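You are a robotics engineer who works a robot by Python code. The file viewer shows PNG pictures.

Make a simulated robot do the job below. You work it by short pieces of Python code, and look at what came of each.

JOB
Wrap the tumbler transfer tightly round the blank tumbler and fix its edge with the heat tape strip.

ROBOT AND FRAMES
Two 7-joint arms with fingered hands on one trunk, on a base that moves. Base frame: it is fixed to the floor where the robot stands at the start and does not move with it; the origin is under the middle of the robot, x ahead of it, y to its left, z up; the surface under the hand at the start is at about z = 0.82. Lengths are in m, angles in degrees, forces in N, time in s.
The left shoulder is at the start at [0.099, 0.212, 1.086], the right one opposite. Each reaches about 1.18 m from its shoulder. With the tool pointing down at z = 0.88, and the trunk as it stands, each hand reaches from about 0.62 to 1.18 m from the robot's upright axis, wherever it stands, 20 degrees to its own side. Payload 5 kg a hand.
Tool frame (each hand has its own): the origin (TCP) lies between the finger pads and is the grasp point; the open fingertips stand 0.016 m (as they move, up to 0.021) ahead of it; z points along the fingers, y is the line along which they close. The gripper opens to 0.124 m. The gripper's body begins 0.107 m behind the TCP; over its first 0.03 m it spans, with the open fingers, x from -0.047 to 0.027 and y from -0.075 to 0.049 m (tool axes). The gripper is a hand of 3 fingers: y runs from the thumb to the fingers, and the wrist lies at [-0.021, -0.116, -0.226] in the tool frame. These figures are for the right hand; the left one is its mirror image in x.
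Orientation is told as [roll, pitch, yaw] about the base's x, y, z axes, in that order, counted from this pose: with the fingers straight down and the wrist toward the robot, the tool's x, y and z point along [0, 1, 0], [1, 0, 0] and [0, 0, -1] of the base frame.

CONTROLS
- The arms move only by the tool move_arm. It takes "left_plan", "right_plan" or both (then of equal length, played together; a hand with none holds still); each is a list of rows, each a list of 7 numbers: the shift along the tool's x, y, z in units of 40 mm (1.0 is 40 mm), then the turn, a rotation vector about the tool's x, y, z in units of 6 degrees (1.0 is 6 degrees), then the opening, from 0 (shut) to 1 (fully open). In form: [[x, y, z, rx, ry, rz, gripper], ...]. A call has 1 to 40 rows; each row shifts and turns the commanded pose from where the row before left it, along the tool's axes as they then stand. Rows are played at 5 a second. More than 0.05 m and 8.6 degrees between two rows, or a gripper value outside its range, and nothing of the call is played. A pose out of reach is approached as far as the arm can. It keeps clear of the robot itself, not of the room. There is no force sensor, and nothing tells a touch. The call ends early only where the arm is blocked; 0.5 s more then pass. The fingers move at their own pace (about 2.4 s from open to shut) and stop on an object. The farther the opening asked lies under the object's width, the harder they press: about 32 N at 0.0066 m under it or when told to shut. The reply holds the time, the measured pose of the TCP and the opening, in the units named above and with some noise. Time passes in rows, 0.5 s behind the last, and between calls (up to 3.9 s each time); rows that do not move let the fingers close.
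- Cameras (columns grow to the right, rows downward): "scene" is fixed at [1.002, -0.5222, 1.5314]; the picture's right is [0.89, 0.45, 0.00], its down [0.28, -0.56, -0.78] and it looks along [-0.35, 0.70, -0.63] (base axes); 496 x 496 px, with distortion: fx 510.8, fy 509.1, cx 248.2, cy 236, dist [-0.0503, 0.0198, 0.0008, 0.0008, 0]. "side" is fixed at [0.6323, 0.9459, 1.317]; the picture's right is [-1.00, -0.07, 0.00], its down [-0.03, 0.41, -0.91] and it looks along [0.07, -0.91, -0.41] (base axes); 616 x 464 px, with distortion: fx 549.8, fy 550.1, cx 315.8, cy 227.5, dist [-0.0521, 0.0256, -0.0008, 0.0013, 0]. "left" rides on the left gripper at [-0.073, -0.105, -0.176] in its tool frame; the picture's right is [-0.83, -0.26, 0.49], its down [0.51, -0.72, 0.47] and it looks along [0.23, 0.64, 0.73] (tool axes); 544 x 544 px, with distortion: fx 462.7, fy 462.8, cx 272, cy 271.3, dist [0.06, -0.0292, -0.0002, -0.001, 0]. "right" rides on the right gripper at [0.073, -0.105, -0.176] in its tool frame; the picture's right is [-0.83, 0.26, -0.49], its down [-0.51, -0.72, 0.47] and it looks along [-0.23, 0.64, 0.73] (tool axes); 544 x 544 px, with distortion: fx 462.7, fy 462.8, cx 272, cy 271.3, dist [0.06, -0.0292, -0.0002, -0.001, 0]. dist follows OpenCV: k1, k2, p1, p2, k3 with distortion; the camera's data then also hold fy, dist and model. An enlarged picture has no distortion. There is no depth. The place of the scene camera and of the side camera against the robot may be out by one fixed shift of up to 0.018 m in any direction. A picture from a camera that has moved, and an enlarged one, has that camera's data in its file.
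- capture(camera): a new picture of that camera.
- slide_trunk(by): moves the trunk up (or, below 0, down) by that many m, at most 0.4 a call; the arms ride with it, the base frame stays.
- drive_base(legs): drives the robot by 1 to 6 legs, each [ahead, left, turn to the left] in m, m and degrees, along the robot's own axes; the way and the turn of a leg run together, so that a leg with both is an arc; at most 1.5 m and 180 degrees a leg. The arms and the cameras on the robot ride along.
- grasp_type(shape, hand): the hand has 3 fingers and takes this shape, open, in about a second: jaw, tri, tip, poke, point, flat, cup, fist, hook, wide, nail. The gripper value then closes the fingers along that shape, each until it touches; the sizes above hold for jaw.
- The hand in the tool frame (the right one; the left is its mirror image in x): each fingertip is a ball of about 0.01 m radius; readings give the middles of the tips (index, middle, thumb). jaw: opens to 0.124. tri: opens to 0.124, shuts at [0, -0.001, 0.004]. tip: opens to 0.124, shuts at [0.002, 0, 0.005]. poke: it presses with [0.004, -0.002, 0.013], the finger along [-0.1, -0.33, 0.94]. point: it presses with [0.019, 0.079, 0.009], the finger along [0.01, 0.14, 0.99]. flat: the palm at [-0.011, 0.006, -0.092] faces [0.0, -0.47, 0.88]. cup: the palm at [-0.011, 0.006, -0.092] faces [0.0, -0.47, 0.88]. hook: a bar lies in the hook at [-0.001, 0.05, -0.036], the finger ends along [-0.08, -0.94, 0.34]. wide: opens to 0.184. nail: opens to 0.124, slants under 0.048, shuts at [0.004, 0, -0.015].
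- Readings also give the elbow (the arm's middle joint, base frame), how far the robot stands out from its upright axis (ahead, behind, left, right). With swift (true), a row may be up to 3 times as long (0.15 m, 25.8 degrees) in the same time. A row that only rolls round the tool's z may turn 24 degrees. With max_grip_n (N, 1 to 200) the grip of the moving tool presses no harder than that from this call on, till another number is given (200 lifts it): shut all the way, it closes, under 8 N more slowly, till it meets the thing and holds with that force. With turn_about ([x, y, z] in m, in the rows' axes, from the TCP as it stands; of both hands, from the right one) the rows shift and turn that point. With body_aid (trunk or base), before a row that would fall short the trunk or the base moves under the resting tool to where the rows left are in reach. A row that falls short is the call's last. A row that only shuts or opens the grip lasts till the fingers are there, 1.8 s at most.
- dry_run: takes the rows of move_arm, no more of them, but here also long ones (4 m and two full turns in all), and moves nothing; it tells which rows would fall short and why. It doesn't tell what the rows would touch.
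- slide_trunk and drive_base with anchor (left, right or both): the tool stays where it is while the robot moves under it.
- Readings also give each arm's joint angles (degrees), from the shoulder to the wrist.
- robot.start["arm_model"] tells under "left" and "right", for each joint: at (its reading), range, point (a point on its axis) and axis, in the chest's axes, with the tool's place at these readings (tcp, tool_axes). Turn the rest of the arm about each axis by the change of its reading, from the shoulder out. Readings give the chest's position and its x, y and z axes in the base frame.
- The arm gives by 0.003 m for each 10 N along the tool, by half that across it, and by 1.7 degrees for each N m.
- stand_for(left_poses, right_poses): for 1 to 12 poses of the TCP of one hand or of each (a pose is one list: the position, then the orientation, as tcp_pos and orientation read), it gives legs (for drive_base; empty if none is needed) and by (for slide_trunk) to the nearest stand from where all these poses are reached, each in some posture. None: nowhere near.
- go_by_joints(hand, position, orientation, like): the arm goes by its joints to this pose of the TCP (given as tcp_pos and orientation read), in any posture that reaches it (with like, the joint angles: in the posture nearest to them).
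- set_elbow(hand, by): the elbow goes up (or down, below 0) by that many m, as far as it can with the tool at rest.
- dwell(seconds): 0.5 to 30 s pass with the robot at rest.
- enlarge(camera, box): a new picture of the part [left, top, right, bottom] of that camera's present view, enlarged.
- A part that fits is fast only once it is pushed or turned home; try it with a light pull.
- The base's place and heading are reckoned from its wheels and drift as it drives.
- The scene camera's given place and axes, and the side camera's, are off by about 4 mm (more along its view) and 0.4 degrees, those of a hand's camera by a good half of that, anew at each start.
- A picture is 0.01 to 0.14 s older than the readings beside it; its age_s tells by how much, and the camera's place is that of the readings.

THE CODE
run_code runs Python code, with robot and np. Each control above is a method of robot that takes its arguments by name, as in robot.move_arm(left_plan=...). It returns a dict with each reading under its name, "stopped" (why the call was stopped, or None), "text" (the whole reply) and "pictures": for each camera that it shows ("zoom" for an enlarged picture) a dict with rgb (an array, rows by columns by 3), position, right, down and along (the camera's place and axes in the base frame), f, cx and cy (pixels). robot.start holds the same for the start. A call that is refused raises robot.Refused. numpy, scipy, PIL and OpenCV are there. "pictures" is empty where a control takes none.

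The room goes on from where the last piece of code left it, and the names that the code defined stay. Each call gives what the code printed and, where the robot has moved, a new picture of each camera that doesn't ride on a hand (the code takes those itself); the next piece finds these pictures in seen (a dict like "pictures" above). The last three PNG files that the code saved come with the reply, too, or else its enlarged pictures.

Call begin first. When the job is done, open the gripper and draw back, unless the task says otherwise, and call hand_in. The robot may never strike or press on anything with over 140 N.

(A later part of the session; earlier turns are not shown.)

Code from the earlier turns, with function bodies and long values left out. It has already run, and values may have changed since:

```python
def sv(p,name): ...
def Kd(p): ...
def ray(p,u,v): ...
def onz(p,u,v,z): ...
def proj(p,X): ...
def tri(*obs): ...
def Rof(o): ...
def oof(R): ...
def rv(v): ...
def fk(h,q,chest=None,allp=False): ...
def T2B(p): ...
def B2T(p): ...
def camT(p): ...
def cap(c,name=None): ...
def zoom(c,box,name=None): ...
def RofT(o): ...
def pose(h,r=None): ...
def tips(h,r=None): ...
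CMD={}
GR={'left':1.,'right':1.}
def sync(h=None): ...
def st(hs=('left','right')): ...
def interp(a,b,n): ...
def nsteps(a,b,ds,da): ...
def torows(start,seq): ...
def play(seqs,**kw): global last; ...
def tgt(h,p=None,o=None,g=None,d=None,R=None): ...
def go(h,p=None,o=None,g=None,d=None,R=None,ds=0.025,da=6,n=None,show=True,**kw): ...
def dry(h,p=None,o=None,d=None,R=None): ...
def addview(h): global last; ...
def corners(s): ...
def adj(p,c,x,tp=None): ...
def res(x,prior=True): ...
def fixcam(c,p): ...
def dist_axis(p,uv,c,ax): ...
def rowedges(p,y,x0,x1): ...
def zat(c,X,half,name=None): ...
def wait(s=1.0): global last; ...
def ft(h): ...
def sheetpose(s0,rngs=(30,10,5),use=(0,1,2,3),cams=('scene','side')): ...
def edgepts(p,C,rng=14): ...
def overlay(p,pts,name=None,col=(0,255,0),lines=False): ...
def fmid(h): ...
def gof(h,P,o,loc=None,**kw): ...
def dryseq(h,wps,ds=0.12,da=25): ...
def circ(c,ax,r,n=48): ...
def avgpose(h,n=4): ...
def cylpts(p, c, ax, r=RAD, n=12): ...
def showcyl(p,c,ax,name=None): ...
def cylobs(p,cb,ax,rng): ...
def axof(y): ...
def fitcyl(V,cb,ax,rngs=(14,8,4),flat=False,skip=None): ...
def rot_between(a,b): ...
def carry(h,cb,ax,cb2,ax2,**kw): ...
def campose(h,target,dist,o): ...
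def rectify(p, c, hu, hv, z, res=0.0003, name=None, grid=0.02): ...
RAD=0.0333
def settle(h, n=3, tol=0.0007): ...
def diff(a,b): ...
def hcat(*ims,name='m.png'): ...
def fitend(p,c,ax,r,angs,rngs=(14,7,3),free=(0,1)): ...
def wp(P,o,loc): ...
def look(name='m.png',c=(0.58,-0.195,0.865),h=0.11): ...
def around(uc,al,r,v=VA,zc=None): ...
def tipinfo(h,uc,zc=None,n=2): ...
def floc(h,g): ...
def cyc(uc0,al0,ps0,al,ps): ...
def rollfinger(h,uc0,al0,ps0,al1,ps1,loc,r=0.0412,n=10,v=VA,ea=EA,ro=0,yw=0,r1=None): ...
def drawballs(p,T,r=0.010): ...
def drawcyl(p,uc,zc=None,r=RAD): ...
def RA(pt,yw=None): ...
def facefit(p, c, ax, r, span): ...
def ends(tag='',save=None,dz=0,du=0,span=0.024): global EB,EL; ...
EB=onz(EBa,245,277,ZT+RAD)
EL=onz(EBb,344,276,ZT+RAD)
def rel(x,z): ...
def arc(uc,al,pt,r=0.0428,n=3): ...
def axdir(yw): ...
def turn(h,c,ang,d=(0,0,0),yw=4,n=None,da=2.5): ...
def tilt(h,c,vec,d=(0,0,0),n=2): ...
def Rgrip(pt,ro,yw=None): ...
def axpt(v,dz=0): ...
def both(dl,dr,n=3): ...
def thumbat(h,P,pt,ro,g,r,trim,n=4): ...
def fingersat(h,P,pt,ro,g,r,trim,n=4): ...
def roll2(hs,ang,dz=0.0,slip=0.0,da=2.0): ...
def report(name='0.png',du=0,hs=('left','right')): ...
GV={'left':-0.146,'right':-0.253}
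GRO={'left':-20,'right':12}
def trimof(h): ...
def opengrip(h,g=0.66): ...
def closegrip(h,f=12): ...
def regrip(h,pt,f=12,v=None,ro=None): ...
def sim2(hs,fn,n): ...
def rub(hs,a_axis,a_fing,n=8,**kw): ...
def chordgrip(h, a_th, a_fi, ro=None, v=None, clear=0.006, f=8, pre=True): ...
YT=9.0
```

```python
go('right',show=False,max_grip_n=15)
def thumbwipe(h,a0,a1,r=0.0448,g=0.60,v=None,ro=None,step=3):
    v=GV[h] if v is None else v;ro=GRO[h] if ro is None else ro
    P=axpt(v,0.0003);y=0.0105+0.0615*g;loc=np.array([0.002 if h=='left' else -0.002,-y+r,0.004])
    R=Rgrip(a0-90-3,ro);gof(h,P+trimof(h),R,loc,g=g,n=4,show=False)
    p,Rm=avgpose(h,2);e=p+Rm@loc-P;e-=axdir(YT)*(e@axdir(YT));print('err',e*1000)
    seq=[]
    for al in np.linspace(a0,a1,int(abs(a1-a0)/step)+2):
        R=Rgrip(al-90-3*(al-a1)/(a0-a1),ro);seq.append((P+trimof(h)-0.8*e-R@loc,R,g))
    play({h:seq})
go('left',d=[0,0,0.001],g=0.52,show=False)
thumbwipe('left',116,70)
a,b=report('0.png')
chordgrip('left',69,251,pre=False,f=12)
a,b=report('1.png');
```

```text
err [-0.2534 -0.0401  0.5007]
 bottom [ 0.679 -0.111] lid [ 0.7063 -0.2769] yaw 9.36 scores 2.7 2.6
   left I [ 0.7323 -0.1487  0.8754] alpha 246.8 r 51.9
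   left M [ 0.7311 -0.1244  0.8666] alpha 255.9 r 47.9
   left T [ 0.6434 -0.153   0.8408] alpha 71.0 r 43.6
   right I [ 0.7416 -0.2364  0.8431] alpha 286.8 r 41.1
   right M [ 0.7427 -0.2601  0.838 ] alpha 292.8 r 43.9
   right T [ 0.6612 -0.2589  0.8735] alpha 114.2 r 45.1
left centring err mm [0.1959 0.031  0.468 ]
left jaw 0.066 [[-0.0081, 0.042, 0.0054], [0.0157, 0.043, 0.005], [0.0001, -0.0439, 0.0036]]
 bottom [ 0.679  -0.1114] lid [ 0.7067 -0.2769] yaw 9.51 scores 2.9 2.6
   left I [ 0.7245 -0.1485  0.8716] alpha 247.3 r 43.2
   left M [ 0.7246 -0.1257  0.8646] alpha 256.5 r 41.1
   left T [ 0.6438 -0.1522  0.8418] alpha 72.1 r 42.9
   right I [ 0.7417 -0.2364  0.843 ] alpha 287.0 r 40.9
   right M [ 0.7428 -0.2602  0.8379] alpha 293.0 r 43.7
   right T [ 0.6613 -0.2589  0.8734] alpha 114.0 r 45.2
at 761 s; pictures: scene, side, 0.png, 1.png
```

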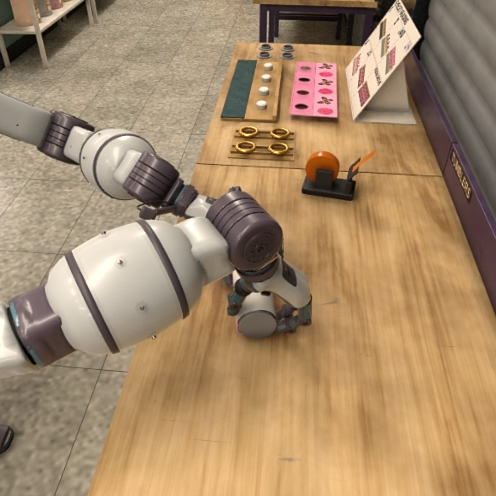

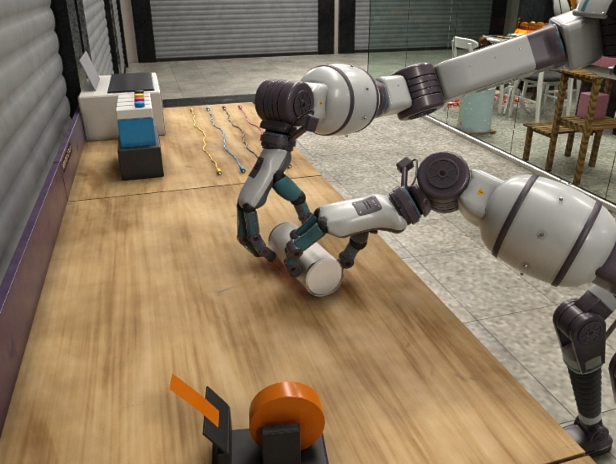

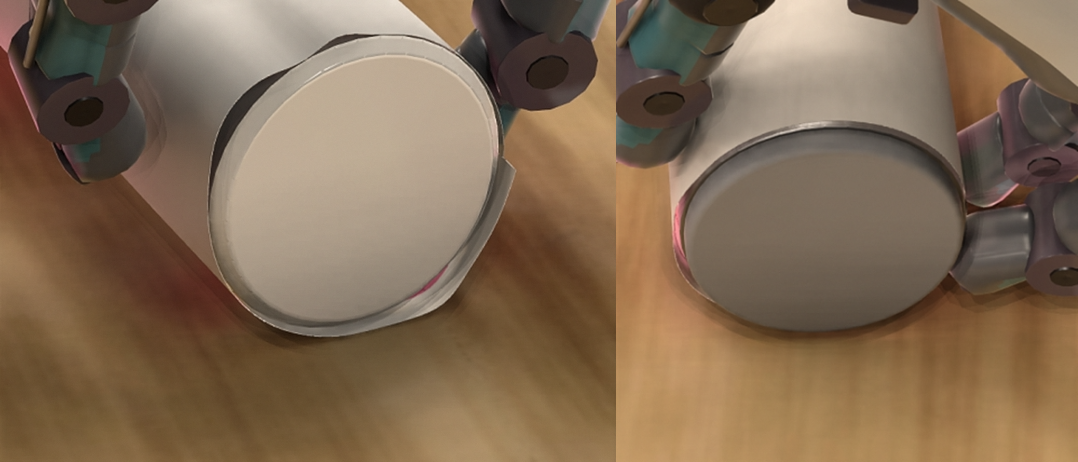

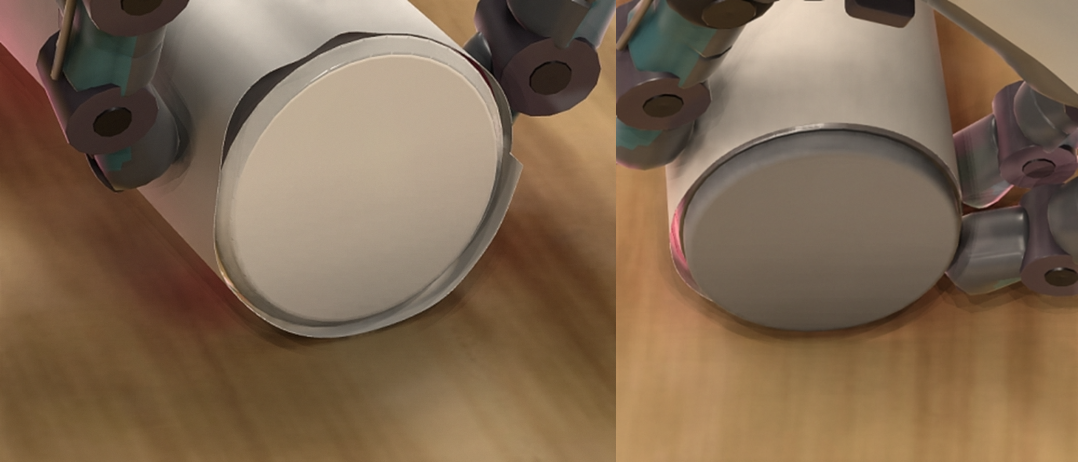

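```python
st()
```

```text
left p [ 0.6833 -0.1453  0.8594] o [-20.2 -20.    8.9] gap 0.0651 err mm [-1.6 -0.3 -0.4] deg [-0.2 -0.  -0.2] q [72.0, 30.9, -49.8, 99.5, 11.5, -59.1, 68.6]
right p [ 0.7061 -0.2525  0.8604] o [12.3 21.1  8.6] gap 0.0648 err mm [-4.   0.4  2.4] deg [0.1 0.6 0.2] q [96.9, 20.3, -61.0, 63.1, -116.4, 78.9, -147.9]
at 761 s; pictures: none, as the robot has not moved
```

```python
a,b=report('0.png')
look('1.png',c=(0.70,-0.195,0.865),h=0.14)
cap('scene','2.png')
```

```text
bottom [ 0.679 -0.111] lid [ 0.7067 -0.2769] yaw 9.49 scores 2.7 2.5
   left I [ 0.7245 -0.1485  0.8716] alpha 247.3 r 43.2
   left M [ 0.7246 -0.1257  0.8646] alpha 256.4 r 41.1
   left T [ 0.6438 -0.1522  0.8418] alpha 72.1 r 43.0
   right I [ 0.7417 -0.2364  0.843 ] alpha 287.0 r 40.9
   right M [ 0.7428 -0.2602  0.8379] alpha 293.1 r 43.7
   right T [ 0.6613 -0.2589  0.8734] alpha 114.0 r 45.2
at 762 s; pictures: scene, side, 0.png, 1.png, 2.png
```

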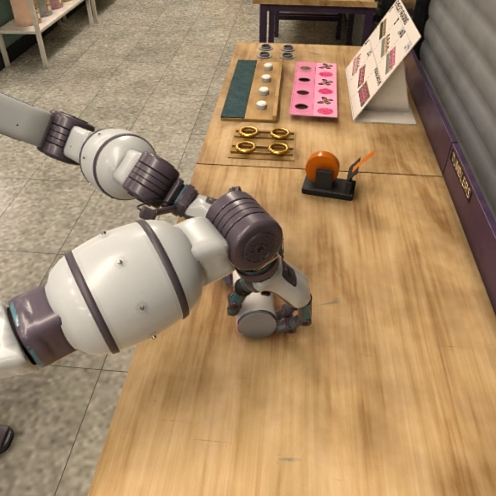

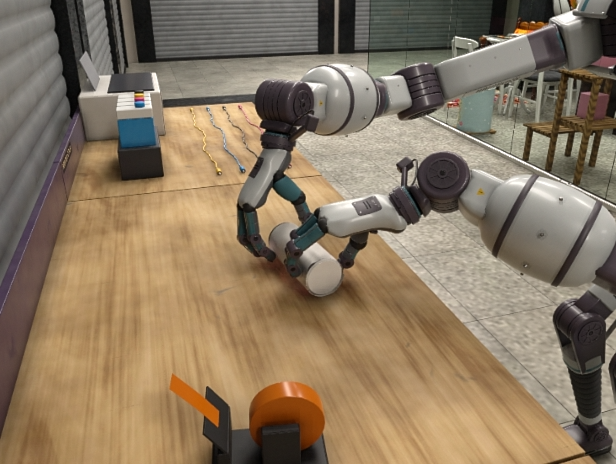

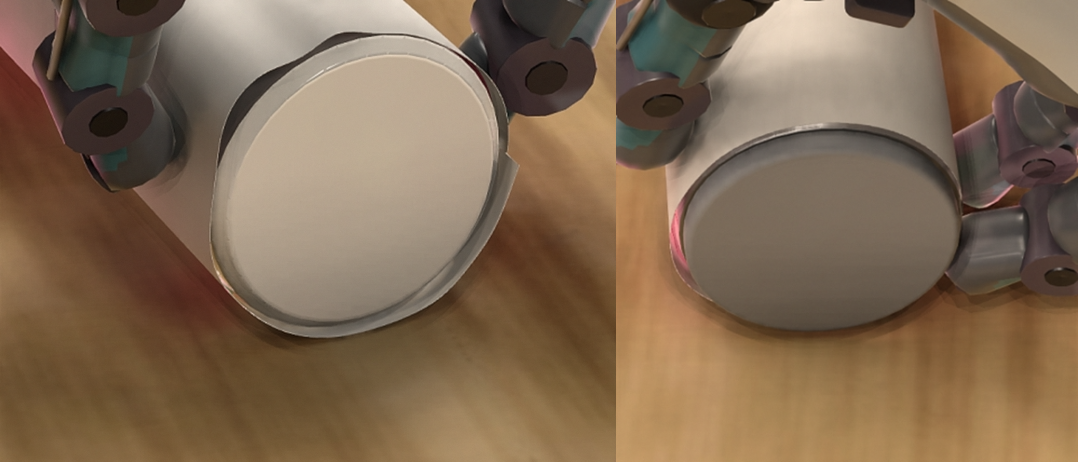

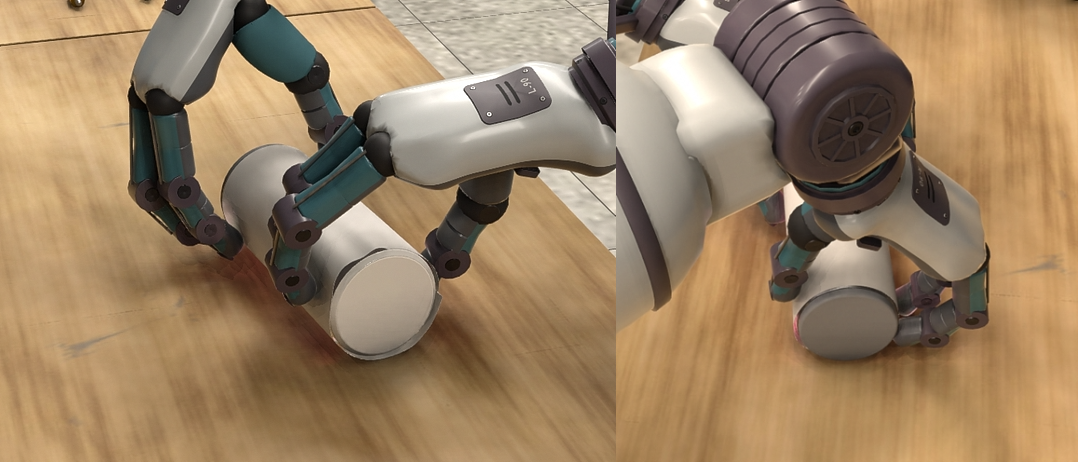

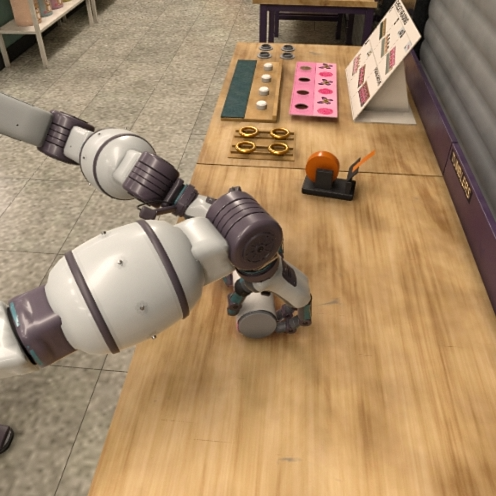

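```python
thumbwipe('right',114,70)
a,b=report('0.png')
```

```text
err [-0.9285 -0.1471  0.8556]
 bottom [ 0.6786 -0.111 ] lid [ 0.7067 -0.2765] yaw 9.65 scores 2.8 2.6
   left I [ 0.7246 -0.1483  0.8712] alpha 248.1 r 43.4
   left M [ 0.7247 -0.1255  0.8641] alpha 257.2 r 41.3
   left T [ 0.6438 -0.152   0.8414] alpha 71.5 r 42.8
   right I [ 0.7468 -0.2354  0.8713] alpha 249.7 r 47.2
   right M [ 0.7524 -0.2591  0.8663] alpha 257.2 r 51.2
   right T [ 0.6594 -0.2578  0.8397] alpha 70.5 r 45.7
at 769 s; pictures: scene, side, 0.png
```

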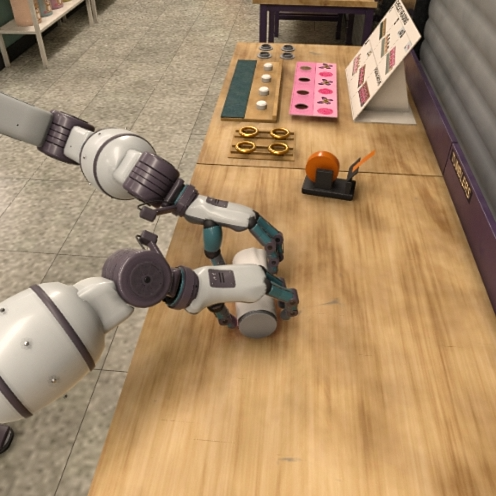

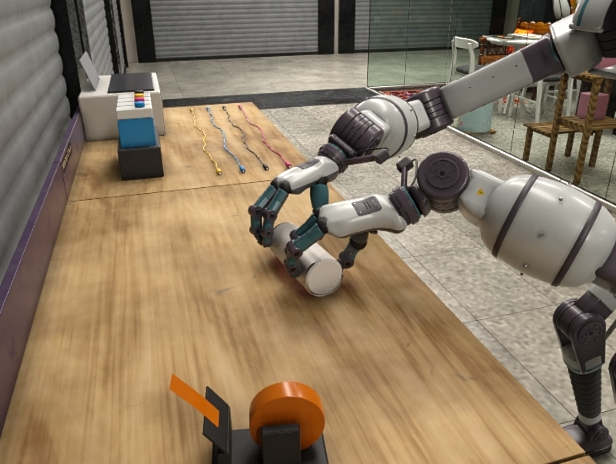

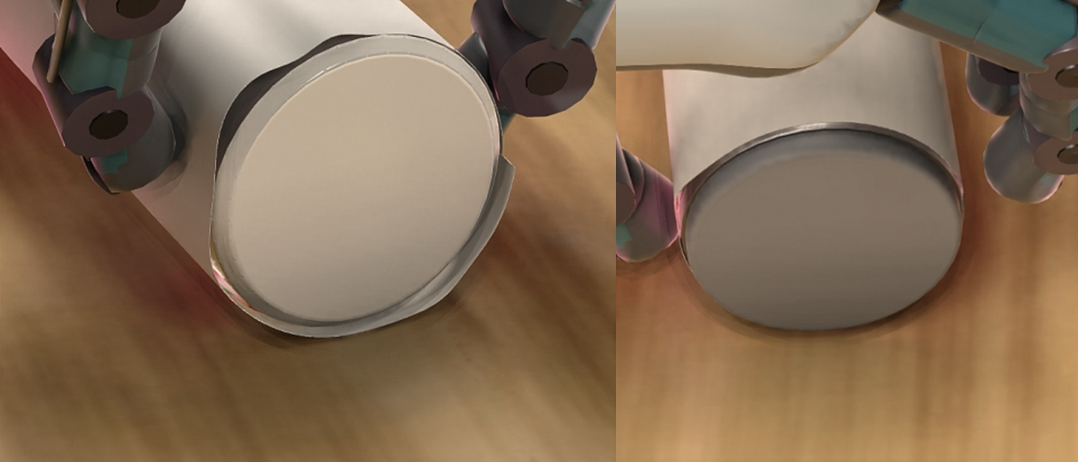

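```python
chordgrip('right',69,251,pre=False,f=12)
a,b=report('0.png')
du=roll2(['left','right'],36)
a,b=report('1.png',du=du)
```

```text
right centring err mm [ 0.7262  0.115  -0.7012]
right jaw 0.066 [[0.0072, 0.0429, 0.0043], [-0.0161, 0.0427, 0.0044], [-0.0001, -0.0452, 0.004]]
 bottom [ 0.679  -0.1106] lid [ 0.7067 -0.2765] yaw 9.49 scores 2.7 2.6
   left I [ 0.7246 -0.1484  0.8712] alpha 247.9 r 43.0
   left M [ 0.7247 -0.1256  0.8641] alpha 257.1 r 41.0
   left T [ 0.6438 -0.1521  0.8414] alpha 71.7 r 43.1
   right I [ 0.74   -0.2382  0.872 ] alpha 245.5 r 41.0
   right M [ 0.745  -0.2604  0.8672] alpha 253.8 r 44.1
   right T [ 0.6595 -0.2582  0.8414] alpha 72.5 r 45.2
 bottom [ 0.6985 -0.1082] lid [ 0.7263 -0.2729] yaw 9.56 scores 3.2 2.6
   left I [ 0.7478 -0.1457  0.8446] alpha 283.4 r 44.7
   left M [ 0.7432 -0.1236  0.8369] alpha 294.9 r 42.9
   left T [ 0.665  -0.1497  0.8679] alpha 108.2 r 41.4
   right I [ 0.7639 -0.2322  0.8447] alpha 283.8 r 43.0
   right M [ 0.7657 -0.2573  0.8405] alpha 288.4 r 45.9
   right T [ 0.6821 -0.2542  0.8701] alpha 110.7 r 42.8
at 780 s; pictures: scene, side, 0.png, 1.png
```

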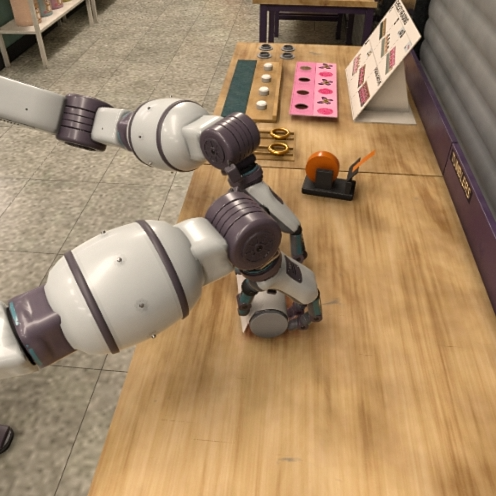

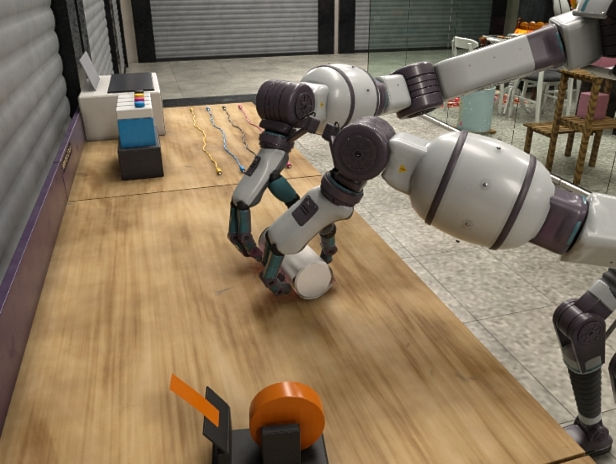

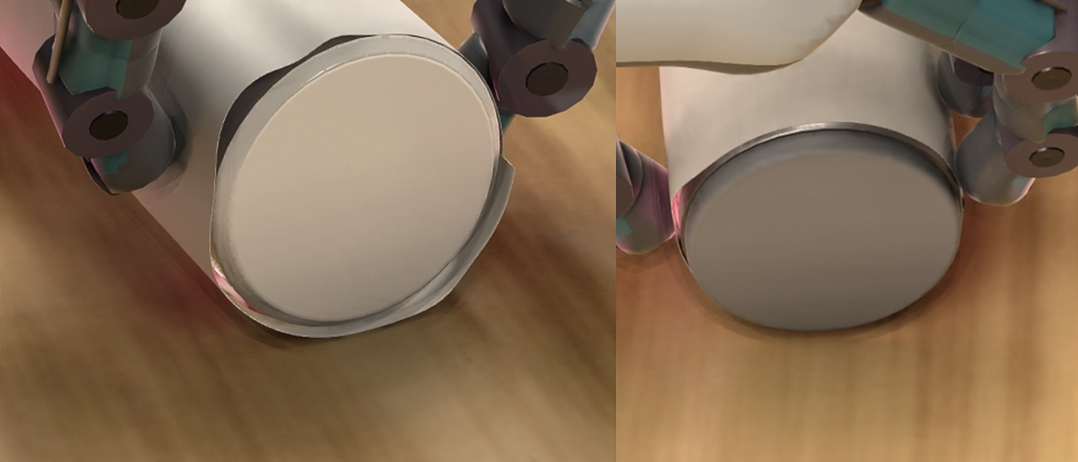

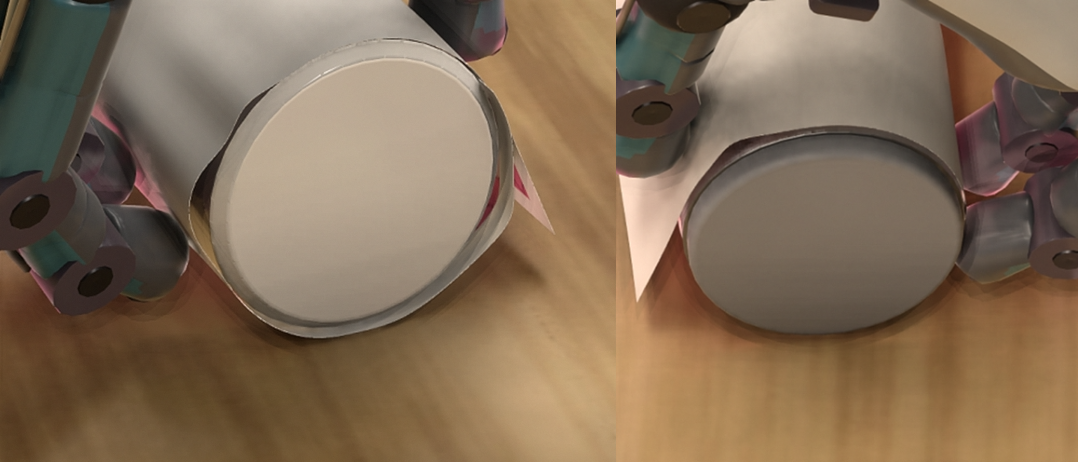

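```python
go('right',g=0.47,max_grip_n=18,show=False)
thumbwipe('left',108,74,r=0.0436)
a,b=report('0.png')
chordgrip('left',73,251,pre=False,f=14)
a,b=report('1.png')
```

```text
err [-0.1985 -0.0314 -0.7018]
 bottom [ 0.6993 -0.1078] lid [ 0.7263 -0.2737] yaw 9.22 scores 2.7 2.5
   left I [ 0.752  -0.1492  0.873 ] alpha 248.7 r 49.7
   left M [ 0.7517 -0.1262  0.8656] alpha 257.0 r 47.2
   left T [ 0.661  -0.1552  0.8453] alpha 77.8 r 45.7
   right I [ 0.7639 -0.2323  0.845 ] alpha 283.4 r 42.9
   right M [ 0.7657 -0.2573  0.8408] alpha 288.1 r 45.7
   right T [ 0.6819 -0.2548  0.8683] alpha 108.3 r 42.5
left centring err mm [-0.001  -0.0002  0.2297]
left jaw 0.0652 [[-0.009, 0.0418, 0.005], [0.0158, 0.0428, 0.0049], [-0.0009, -0.0443, 0.0036]]
 bottom [ 0.6985 -0.1082] lid [ 0.7267 -0.2741] yaw 9.63 scores 3.1 2.5
   left I [ 0.7453 -0.1497  0.8719] alpha 247.3 r 43.8
   left M [ 0.7452 -0.1262  0.8641] alpha 257.2 r 41.3
   left T [ 0.6634 -0.1542  0.8443] alpha 75.6 r 42.8
   right I [ 0.7638 -0.2323  0.8446] alpha 284.0 r 42.7
   right M [ 0.7655 -0.2573  0.8404] alpha 288.6 r 45.5
   right T [ 0.6818 -0.2548  0.8682] alpha 108.1 r 42.7
at 795 s; pictures: scene, side, 0.png, 1.png
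```

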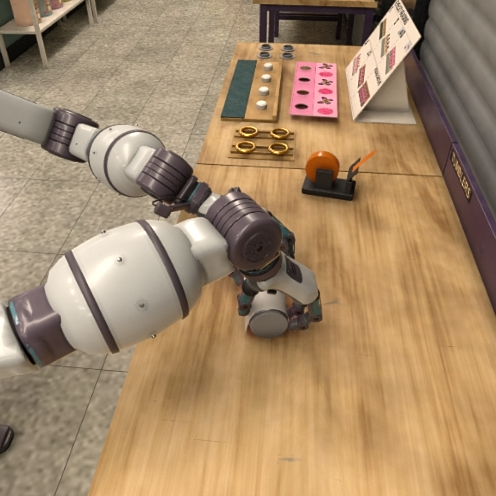

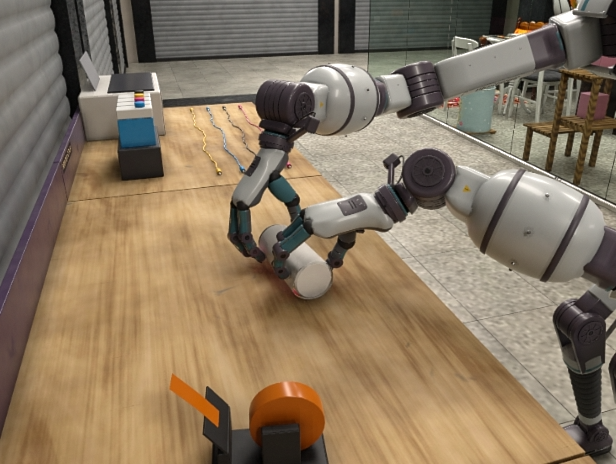

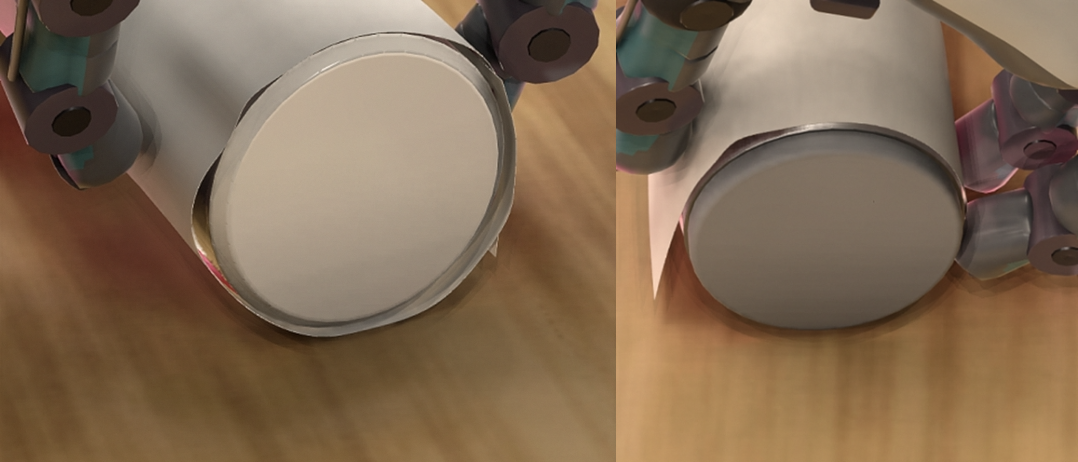

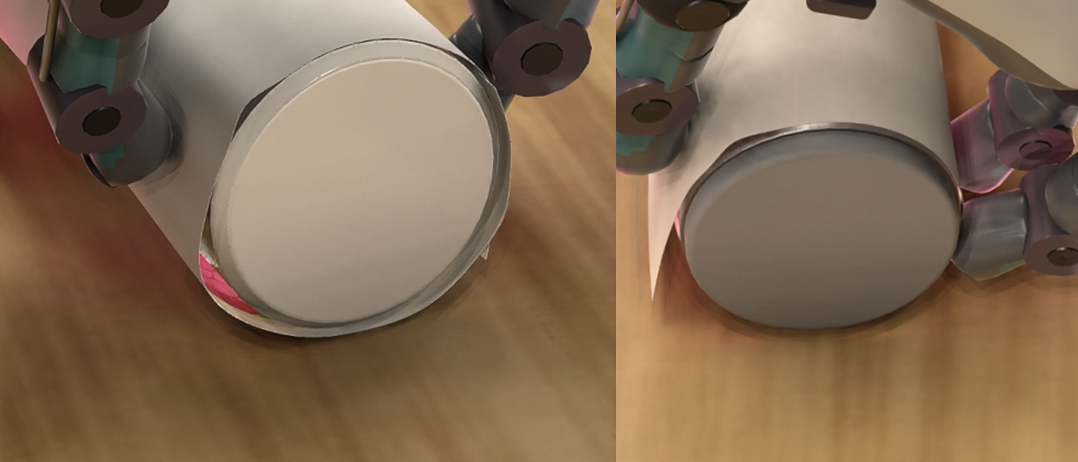

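```python
go('left',g=0.47,max_grip_n=18,show=False)
thumbwipe('right',108,76,r=0.0440,v=-0.255,ro=14)
a,b=report('0.png')
```

```text
err [ 0.0266  0.0042 -0.9038]
 bottom [ 0.6981 -0.1078] lid [ 0.7275 -0.2725] yaw 10.1 scores 3.0 2.7
   left I [ 0.7443 -0.1492  0.8725] alpha 246.0 r 43.2
   left M [ 0.7438 -0.1257  0.8647] alpha 256.0 r 40.2
   left T [ 0.6624 -0.1536  0.8443] alpha 75.8 r 43.8
   right I [ 0.7679 -0.2367  0.8658] alpha 256.1 r 45.1
   right M [ 0.7729 -0.2594  0.8604] alpha 263.6 r 49.0
   right T [ 0.6778 -0.2602  0.8429] alpha 75.4 r 47.9
at 803 s; pictures: scene, side, 0.png
```

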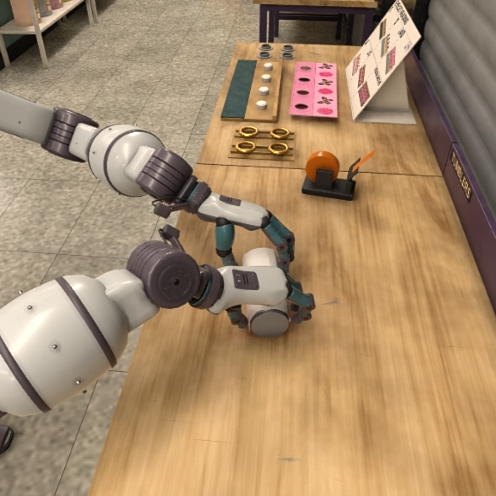

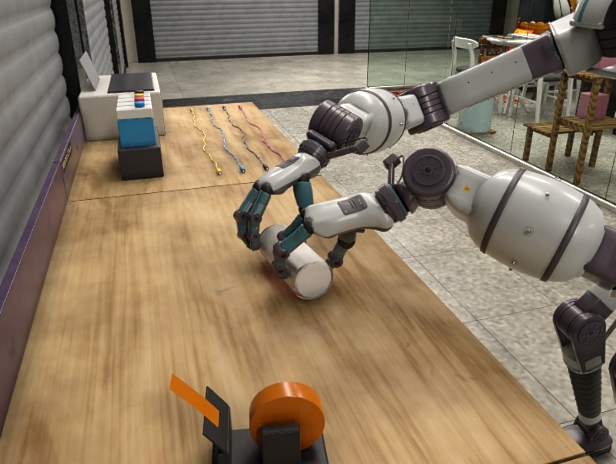

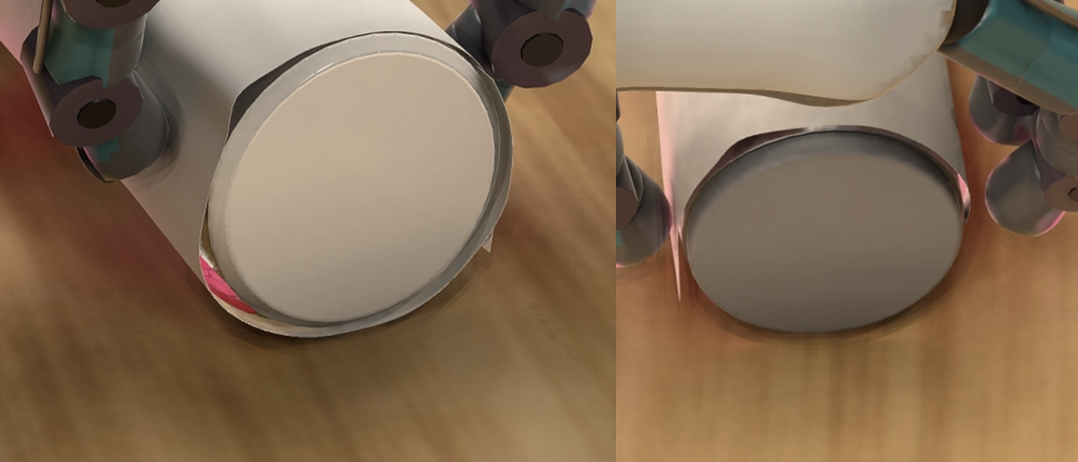

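```python
YT=9.6
thumbwipe('right',82,74,r=0.0425,g=0.59,v=-0.253,ro=14)
chordgrip('right',73,253,pre=False,f=14,v=-0.253,ro=14)
a,b=report('0.png')
du=roll2(['left','right'],34)
a,b=report('1.png',du=du)
```

```text
err [-0.9451 -0.1599 -1.3732]
right centring err mm [-0.6422 -0.1086  0.2209]
right jaw 0.066 [[0.0095, 0.0428, 0.0054], [-0.0151, 0.0444, 0.0049], [0.0003, -0.0439, 0.0044]]
 bottom [ 0.6981 -0.1078] lid [ 0.7283 -0.2729] yaw 10.35 scores 3.0 2.8
   left I [ 0.7442 -0.1491  0.8726] alpha 245.8 r 43.0
   left M [ 0.7437 -0.1255  0.8649] alpha 255.6 r 39.9
   left T [ 0.6625 -0.155   0.8446] alpha 76.3 r 43.8
   right I [ 0.7624 -0.2353  0.8677] alpha 251.3 r 39.9
   right M [ 0.7696 -0.2584  0.8629] alpha 260.0 r 45.6
   right T [ 0.6823 -0.2586  0.8423] alpha 73.4 r 44.1
 bottom [ 0.7165 -0.105 ] lid [ 0.7463 -0.2697] yaw 10.24 scores 3.0 2.6
   left I [ 0.7671 -0.1466  0.8483] alpha 278.7 r 44.3
   left M [ 0.7617 -0.1239  0.8399] alpha 291.4 r 41.2
   left T [ 0.6837 -0.1529  0.8706] alpha 111.5 r 42.6
   right I [ 0.7822 -0.2322  0.8441] alpha 285.3 r 41.1
   right M [ 0.7846 -0.2561  0.8381] alpha 291.8 r 45.3
   right T [ 0.702  -0.2555  0.8692] alpha 109.4 r 43.0
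at 818 s; pictures: scene, side, 0.png, 1.png
```

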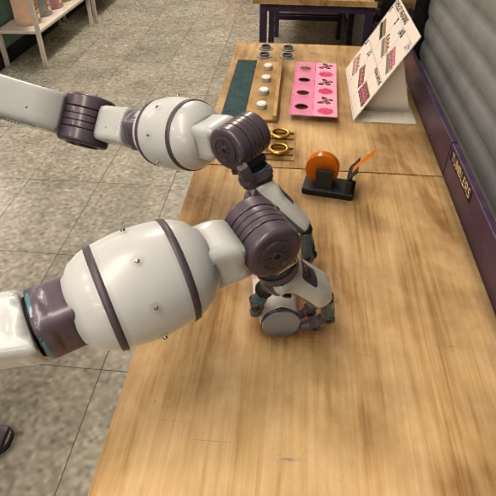

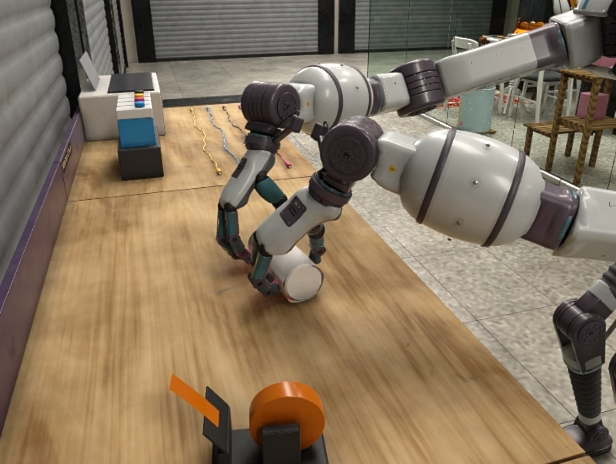

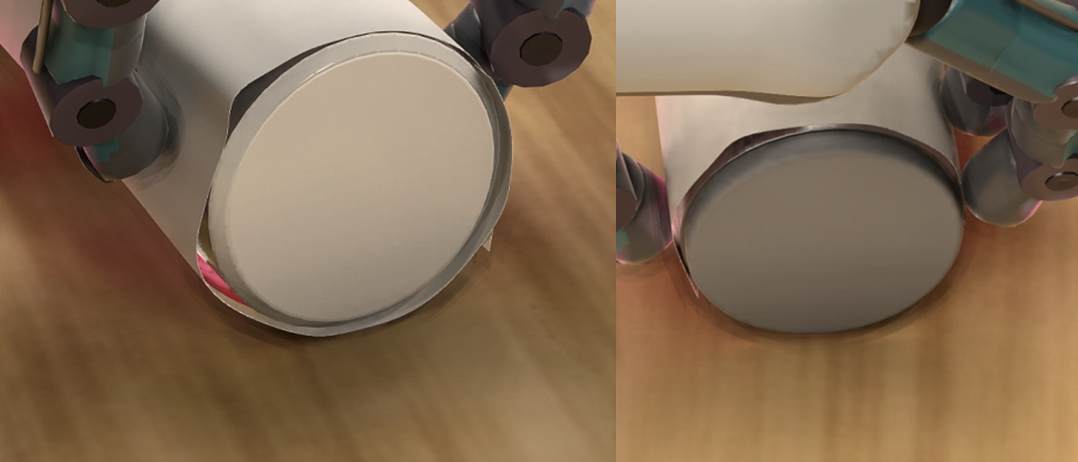

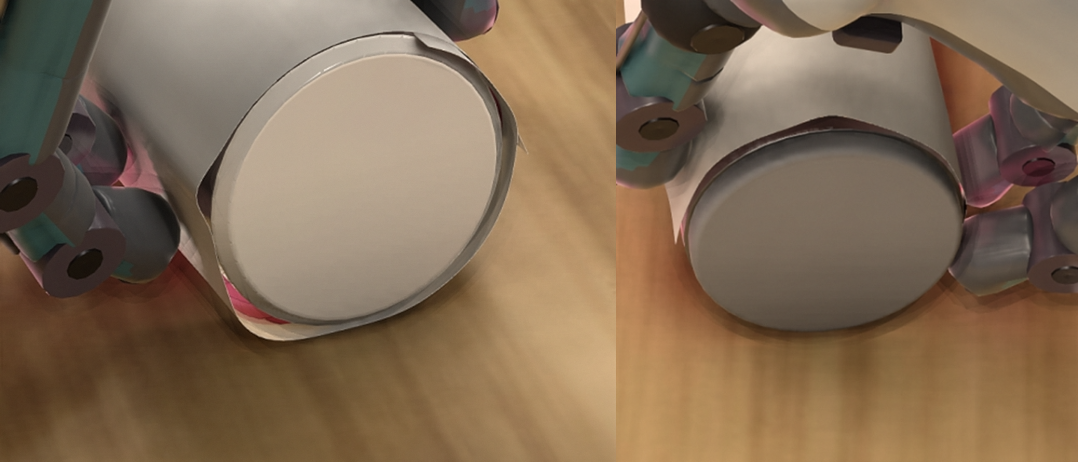

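```python
a=cap('left');b=cap('right');hcat(a,b,name='0.png')
```

```text
at 822 s; pictures: 0.png
```

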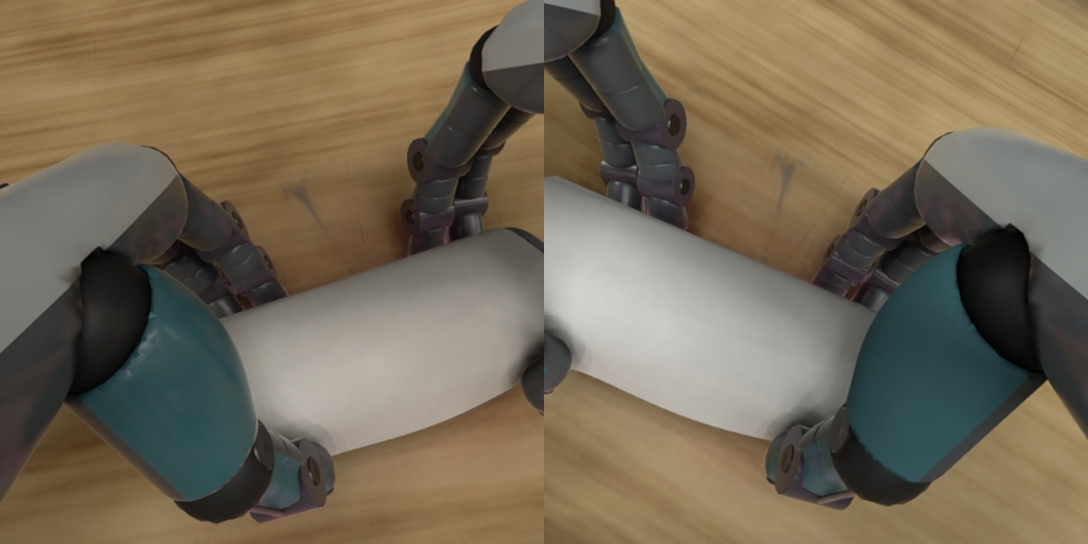

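```python
def surf(v,al,r=RAD):
    P=axpt(v);ax=(EB-EL)/np.linalg.norm(EB-EL);f=np.cross(ax,[0,0,1]);a_=np.radians(al)
    return P-r*np.sin(a_)*f-r*np.cos(a_)*np.array([0,0,1])
def grid(p,als=(75,90,105,120,150,180,210),vs=(-0.125,-0.15,-0.175,-0.2,-0.225,-0.25)):
    q=p
    for al in als: q=overlay(q,[surf(v,al) for v in vs],col=(0,255,0) if al!=90 else (255,0,0))
    return q
a=zoom('left',[220,180,544,504]);b=zoom('right',[0,160,324,484]);hcat(grid(a),grid(b),name='0.png')
print(a['position'],b['position'],axpt(-0.19))
```

```text
[ 0.681  -0.1559  1.075 ] [ 0.6944 -0.2286  1.0717] [ 0.7319 -0.19    0.855 ]
at 822 s; pictures: 0.png
```

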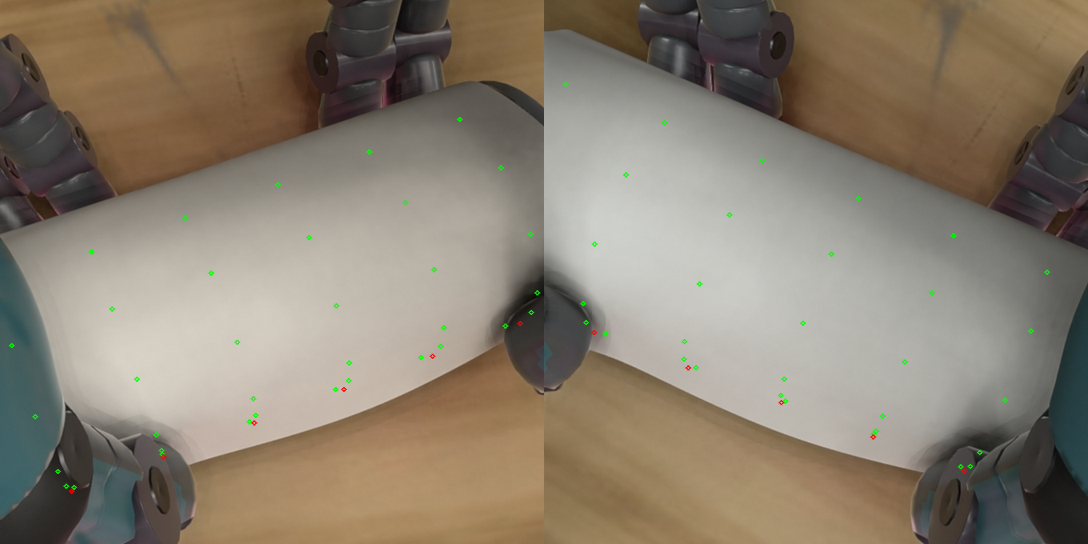

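```python
pa=zat('side',surf(-0.112,90),0.025);pb=zat('scene',surf(-0.262,90),0.028);hcat(pa,pb,name='0.png')
print(pa['rgb'].shape,pb['rgb'].shape)
```

```text
(462, 616, 3) (496, 496, 3)
at 822 s; pictures: 0.png
```

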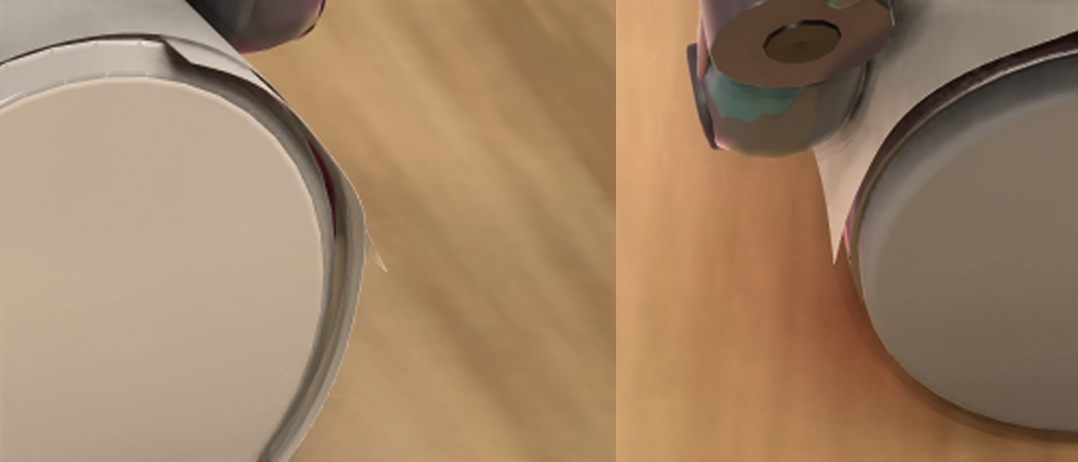

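```python
def cyl(X):
    ax=(EB-EL)/np.linalg.norm(EB-EL);f=np.cross(ax,[0,0,1]);d=np.array(X)-EB;s=-d@ax
    return dict(s=round(s*1000,1),al=round(np.degrees(np.arctan2(-d@f,-d[2]))%360,1),r=round(np.hypot(d@f,d[2])*1000,1))
def onax(p,u,v,s):
    ax=(EB-EL)/np.linalg.norm(EB-EL);o,r=ray(p,u,v);t=((EB-ax*s-o)@ax)/(r@ax);return o+t*r
for s in (-0.002,0.0,0.002,0.004): print('left corner',cyl(onax(pa,386,271,s)),' inner edge',cyl(onax(pa,163,42,s-0.003)))
k=496/462
for s in (0.158,0.160,0.162,0.164): print('right corner',cyl(onax(pb,(834-616)*k,264*k,s)))
```

```text
left corner {'s': np.float64(-2.0), 'al': np.float64(87.8), 'r': np.float64(38.2)}  inner edge {'s': np.float64(-5.0), 'al': np.float64(165.0), 'r': np.float64(36.9)}
left corner {'s': np.float64(0.0), 'al': np.float64(86.0), 'r': np.float64(39.4)}  inner edge {'s': np.float64(-3.0), 'al': np.float64(163.0), 'r': np.float64(36.0)}
left corner {'s': np.float64(2.0), 'al': np.float64(84.3), 'r': np.float64(40.6)}  inner edge {'s': np.float64(-1.0), 'al': np.float64(160.8), 'r': np.float64(35.2)}
left corner {'s': np.float64(4.0), 'al': np.float64(82.6), 'r': np.float64(41.8)}  inner edge {'s': np.float64(1.0), 'al': np.float64(158.5), 'r': np.float64(34.4)}
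right corner {'s': np.float64(158.0), 'al': np.float64(77.6), 'r': np.float64(35.6)}
right corner {'s': np.float64(160.0), 'al': np.float64(81.4), 'r': np.float64(35.4)}
right corner {'s': np.float64(162.0), 'al': np.float64(85.1), 'r': np.float64(35.4)}
right corner {'s': np.float64(164.0), 'al': np.float64(88.9), 'r': np.float64(35.6)}
at 822 s; pictures: none, as the robot has not moved
```

```python
YT=10.2
go('left',g=0.47,max_grip_n=20,show=False)
opengrip('right',0.63)
gof('right',axpt(-0.236,0.0005)+trimof('right'),Rgrip(15,22),[-0.002,0,0.0045],ds=0.004,da=2.5,show=False)
a,b=report('0.png')
thumbwipe('right',108,97,r=0.0436,g=0.60,v=-0.236,ro=22)
a,b=report('1.png')
```

```text
bottom [ 0.7165 -0.105 ] lid [ 0.7467 -0.2701] yaw 10.35 scores 3.1 2.6
   left I [ 0.7675 -0.1462  0.8481] alpha 278.9 r 44.6
   left M [ 0.7618 -0.124   0.8398] alpha 291.6 r 41.3
   left T [ 0.6837 -0.1531  0.8703] alpha 111.1 r 42.6
   right I [ 0.7833 -0.2171  0.8462] alpha 281.6 r 43.8
   right M [ 0.786  -0.2404  0.8367] alpha 291.8 r 49.2
   right T [ 0.6925 -0.2432  0.8709] alpha 108.4 r 50.5
err [-1.5959 -0.2871 -1.1822]
 bottom [ 0.7165 -0.105 ] lid [ 0.7467 -0.2701] yaw 10.35 scores 3.2 2.5
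   left I [ 0.7675 -0.1461  0.8482] alpha 278.8 r 44.6
   left M [ 0.7618 -0.1239  0.8399] alpha 291.4 r 41.2
   left T [ 0.6838 -0.153   0.8704] alpha 111.2 r 42.6
   right I [ 0.788  -0.2172  0.8523] alpha 273.2 r 47.7
   right M [ 0.7918 -0.2392  0.8438] alpha 282.2 r 52.7
   right T [ 0.6975 -0.2432  0.8635] alpha 101.3 r 43.7
at 832 s; pictures: scene, side, 0.png, 1.png
```

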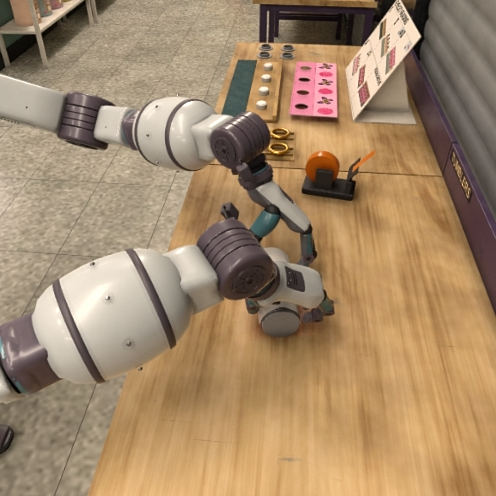

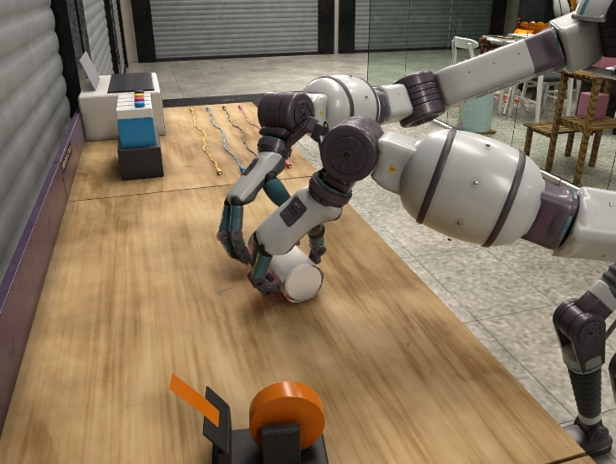

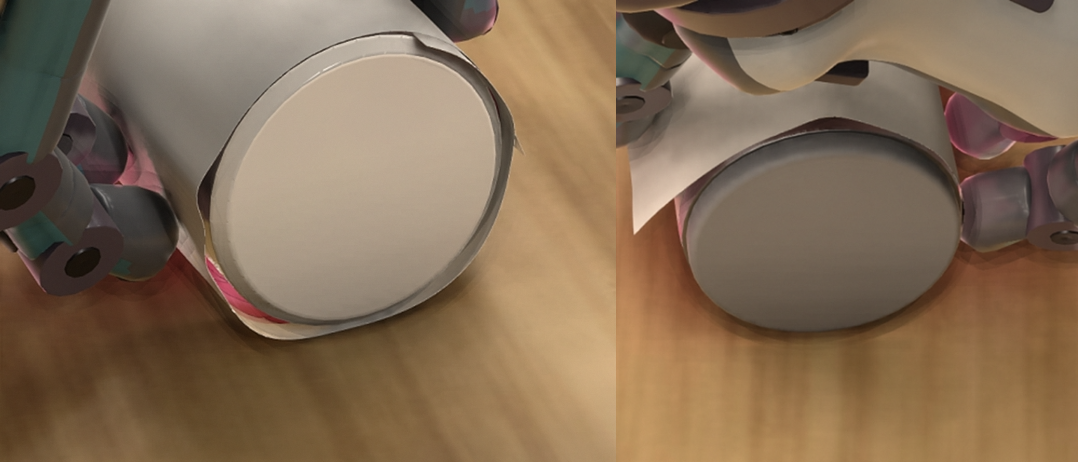

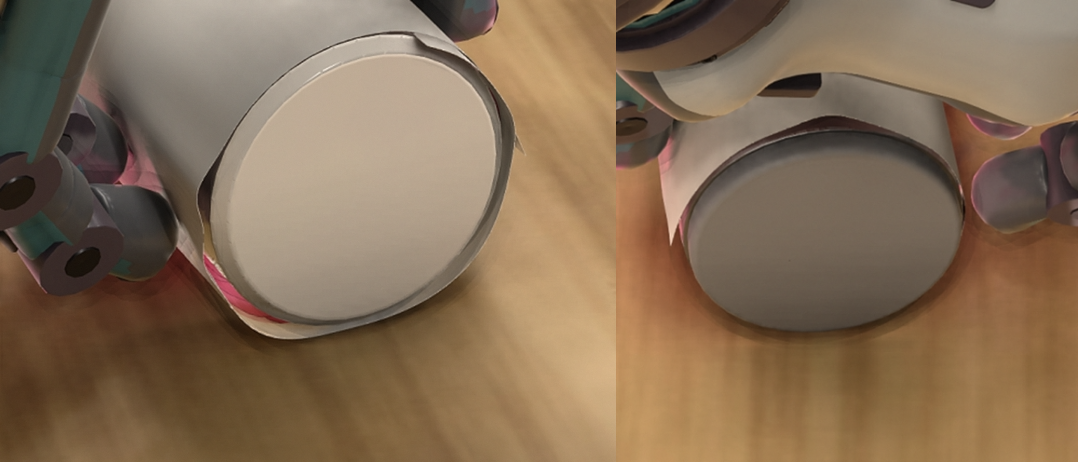

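```python
thumbwipe('right',99,93,r=0.0432,g=0.59,v=-0.236,ro=22)
chordgrip('right',94,274,pre=False,f=16,v=-0.236,ro=22)
a,b=report('0.png')
a=zoom('left',[220,180,544,504]);b=cap('right');hcat(grid(a),grid(b),name='1.png')
```

```text
err [-0.8815 -0.1586 -0.2287]
right centring err mm [-1.1719 -0.2109 -0.1774]
right jaw 0.0663 [[0.0093, 0.0431, 0.0052], [-0.016, 0.0432, 0.0053], [-0.0002, -0.044, 0.0034]]
 bottom [ 0.7165 -0.1054] lid [ 0.7463 -0.2697] yaw 10.26 scores 3.0 2.4
   left I [ 0.7674 -0.1462  0.8481] alpha 278.8 r 44.6
   left M [ 0.7629 -0.1248  0.8398] alpha 290.9 r 42.4
   left T [ 0.6837 -0.153   0.8701] alpha 111.0 r 42.4
   right I [ 0.7799 -0.2179  0.8556] alpha 269.1 r 39.7
   right M [ 0.7835 -0.241   0.846 ] alpha 281.7 r 44.2
   right T [ 0.6961 -0.2431  0.8605] alpha 97.2 r 44.5
at 841 s; pictures: scene, side, 0.png, 1.png
```

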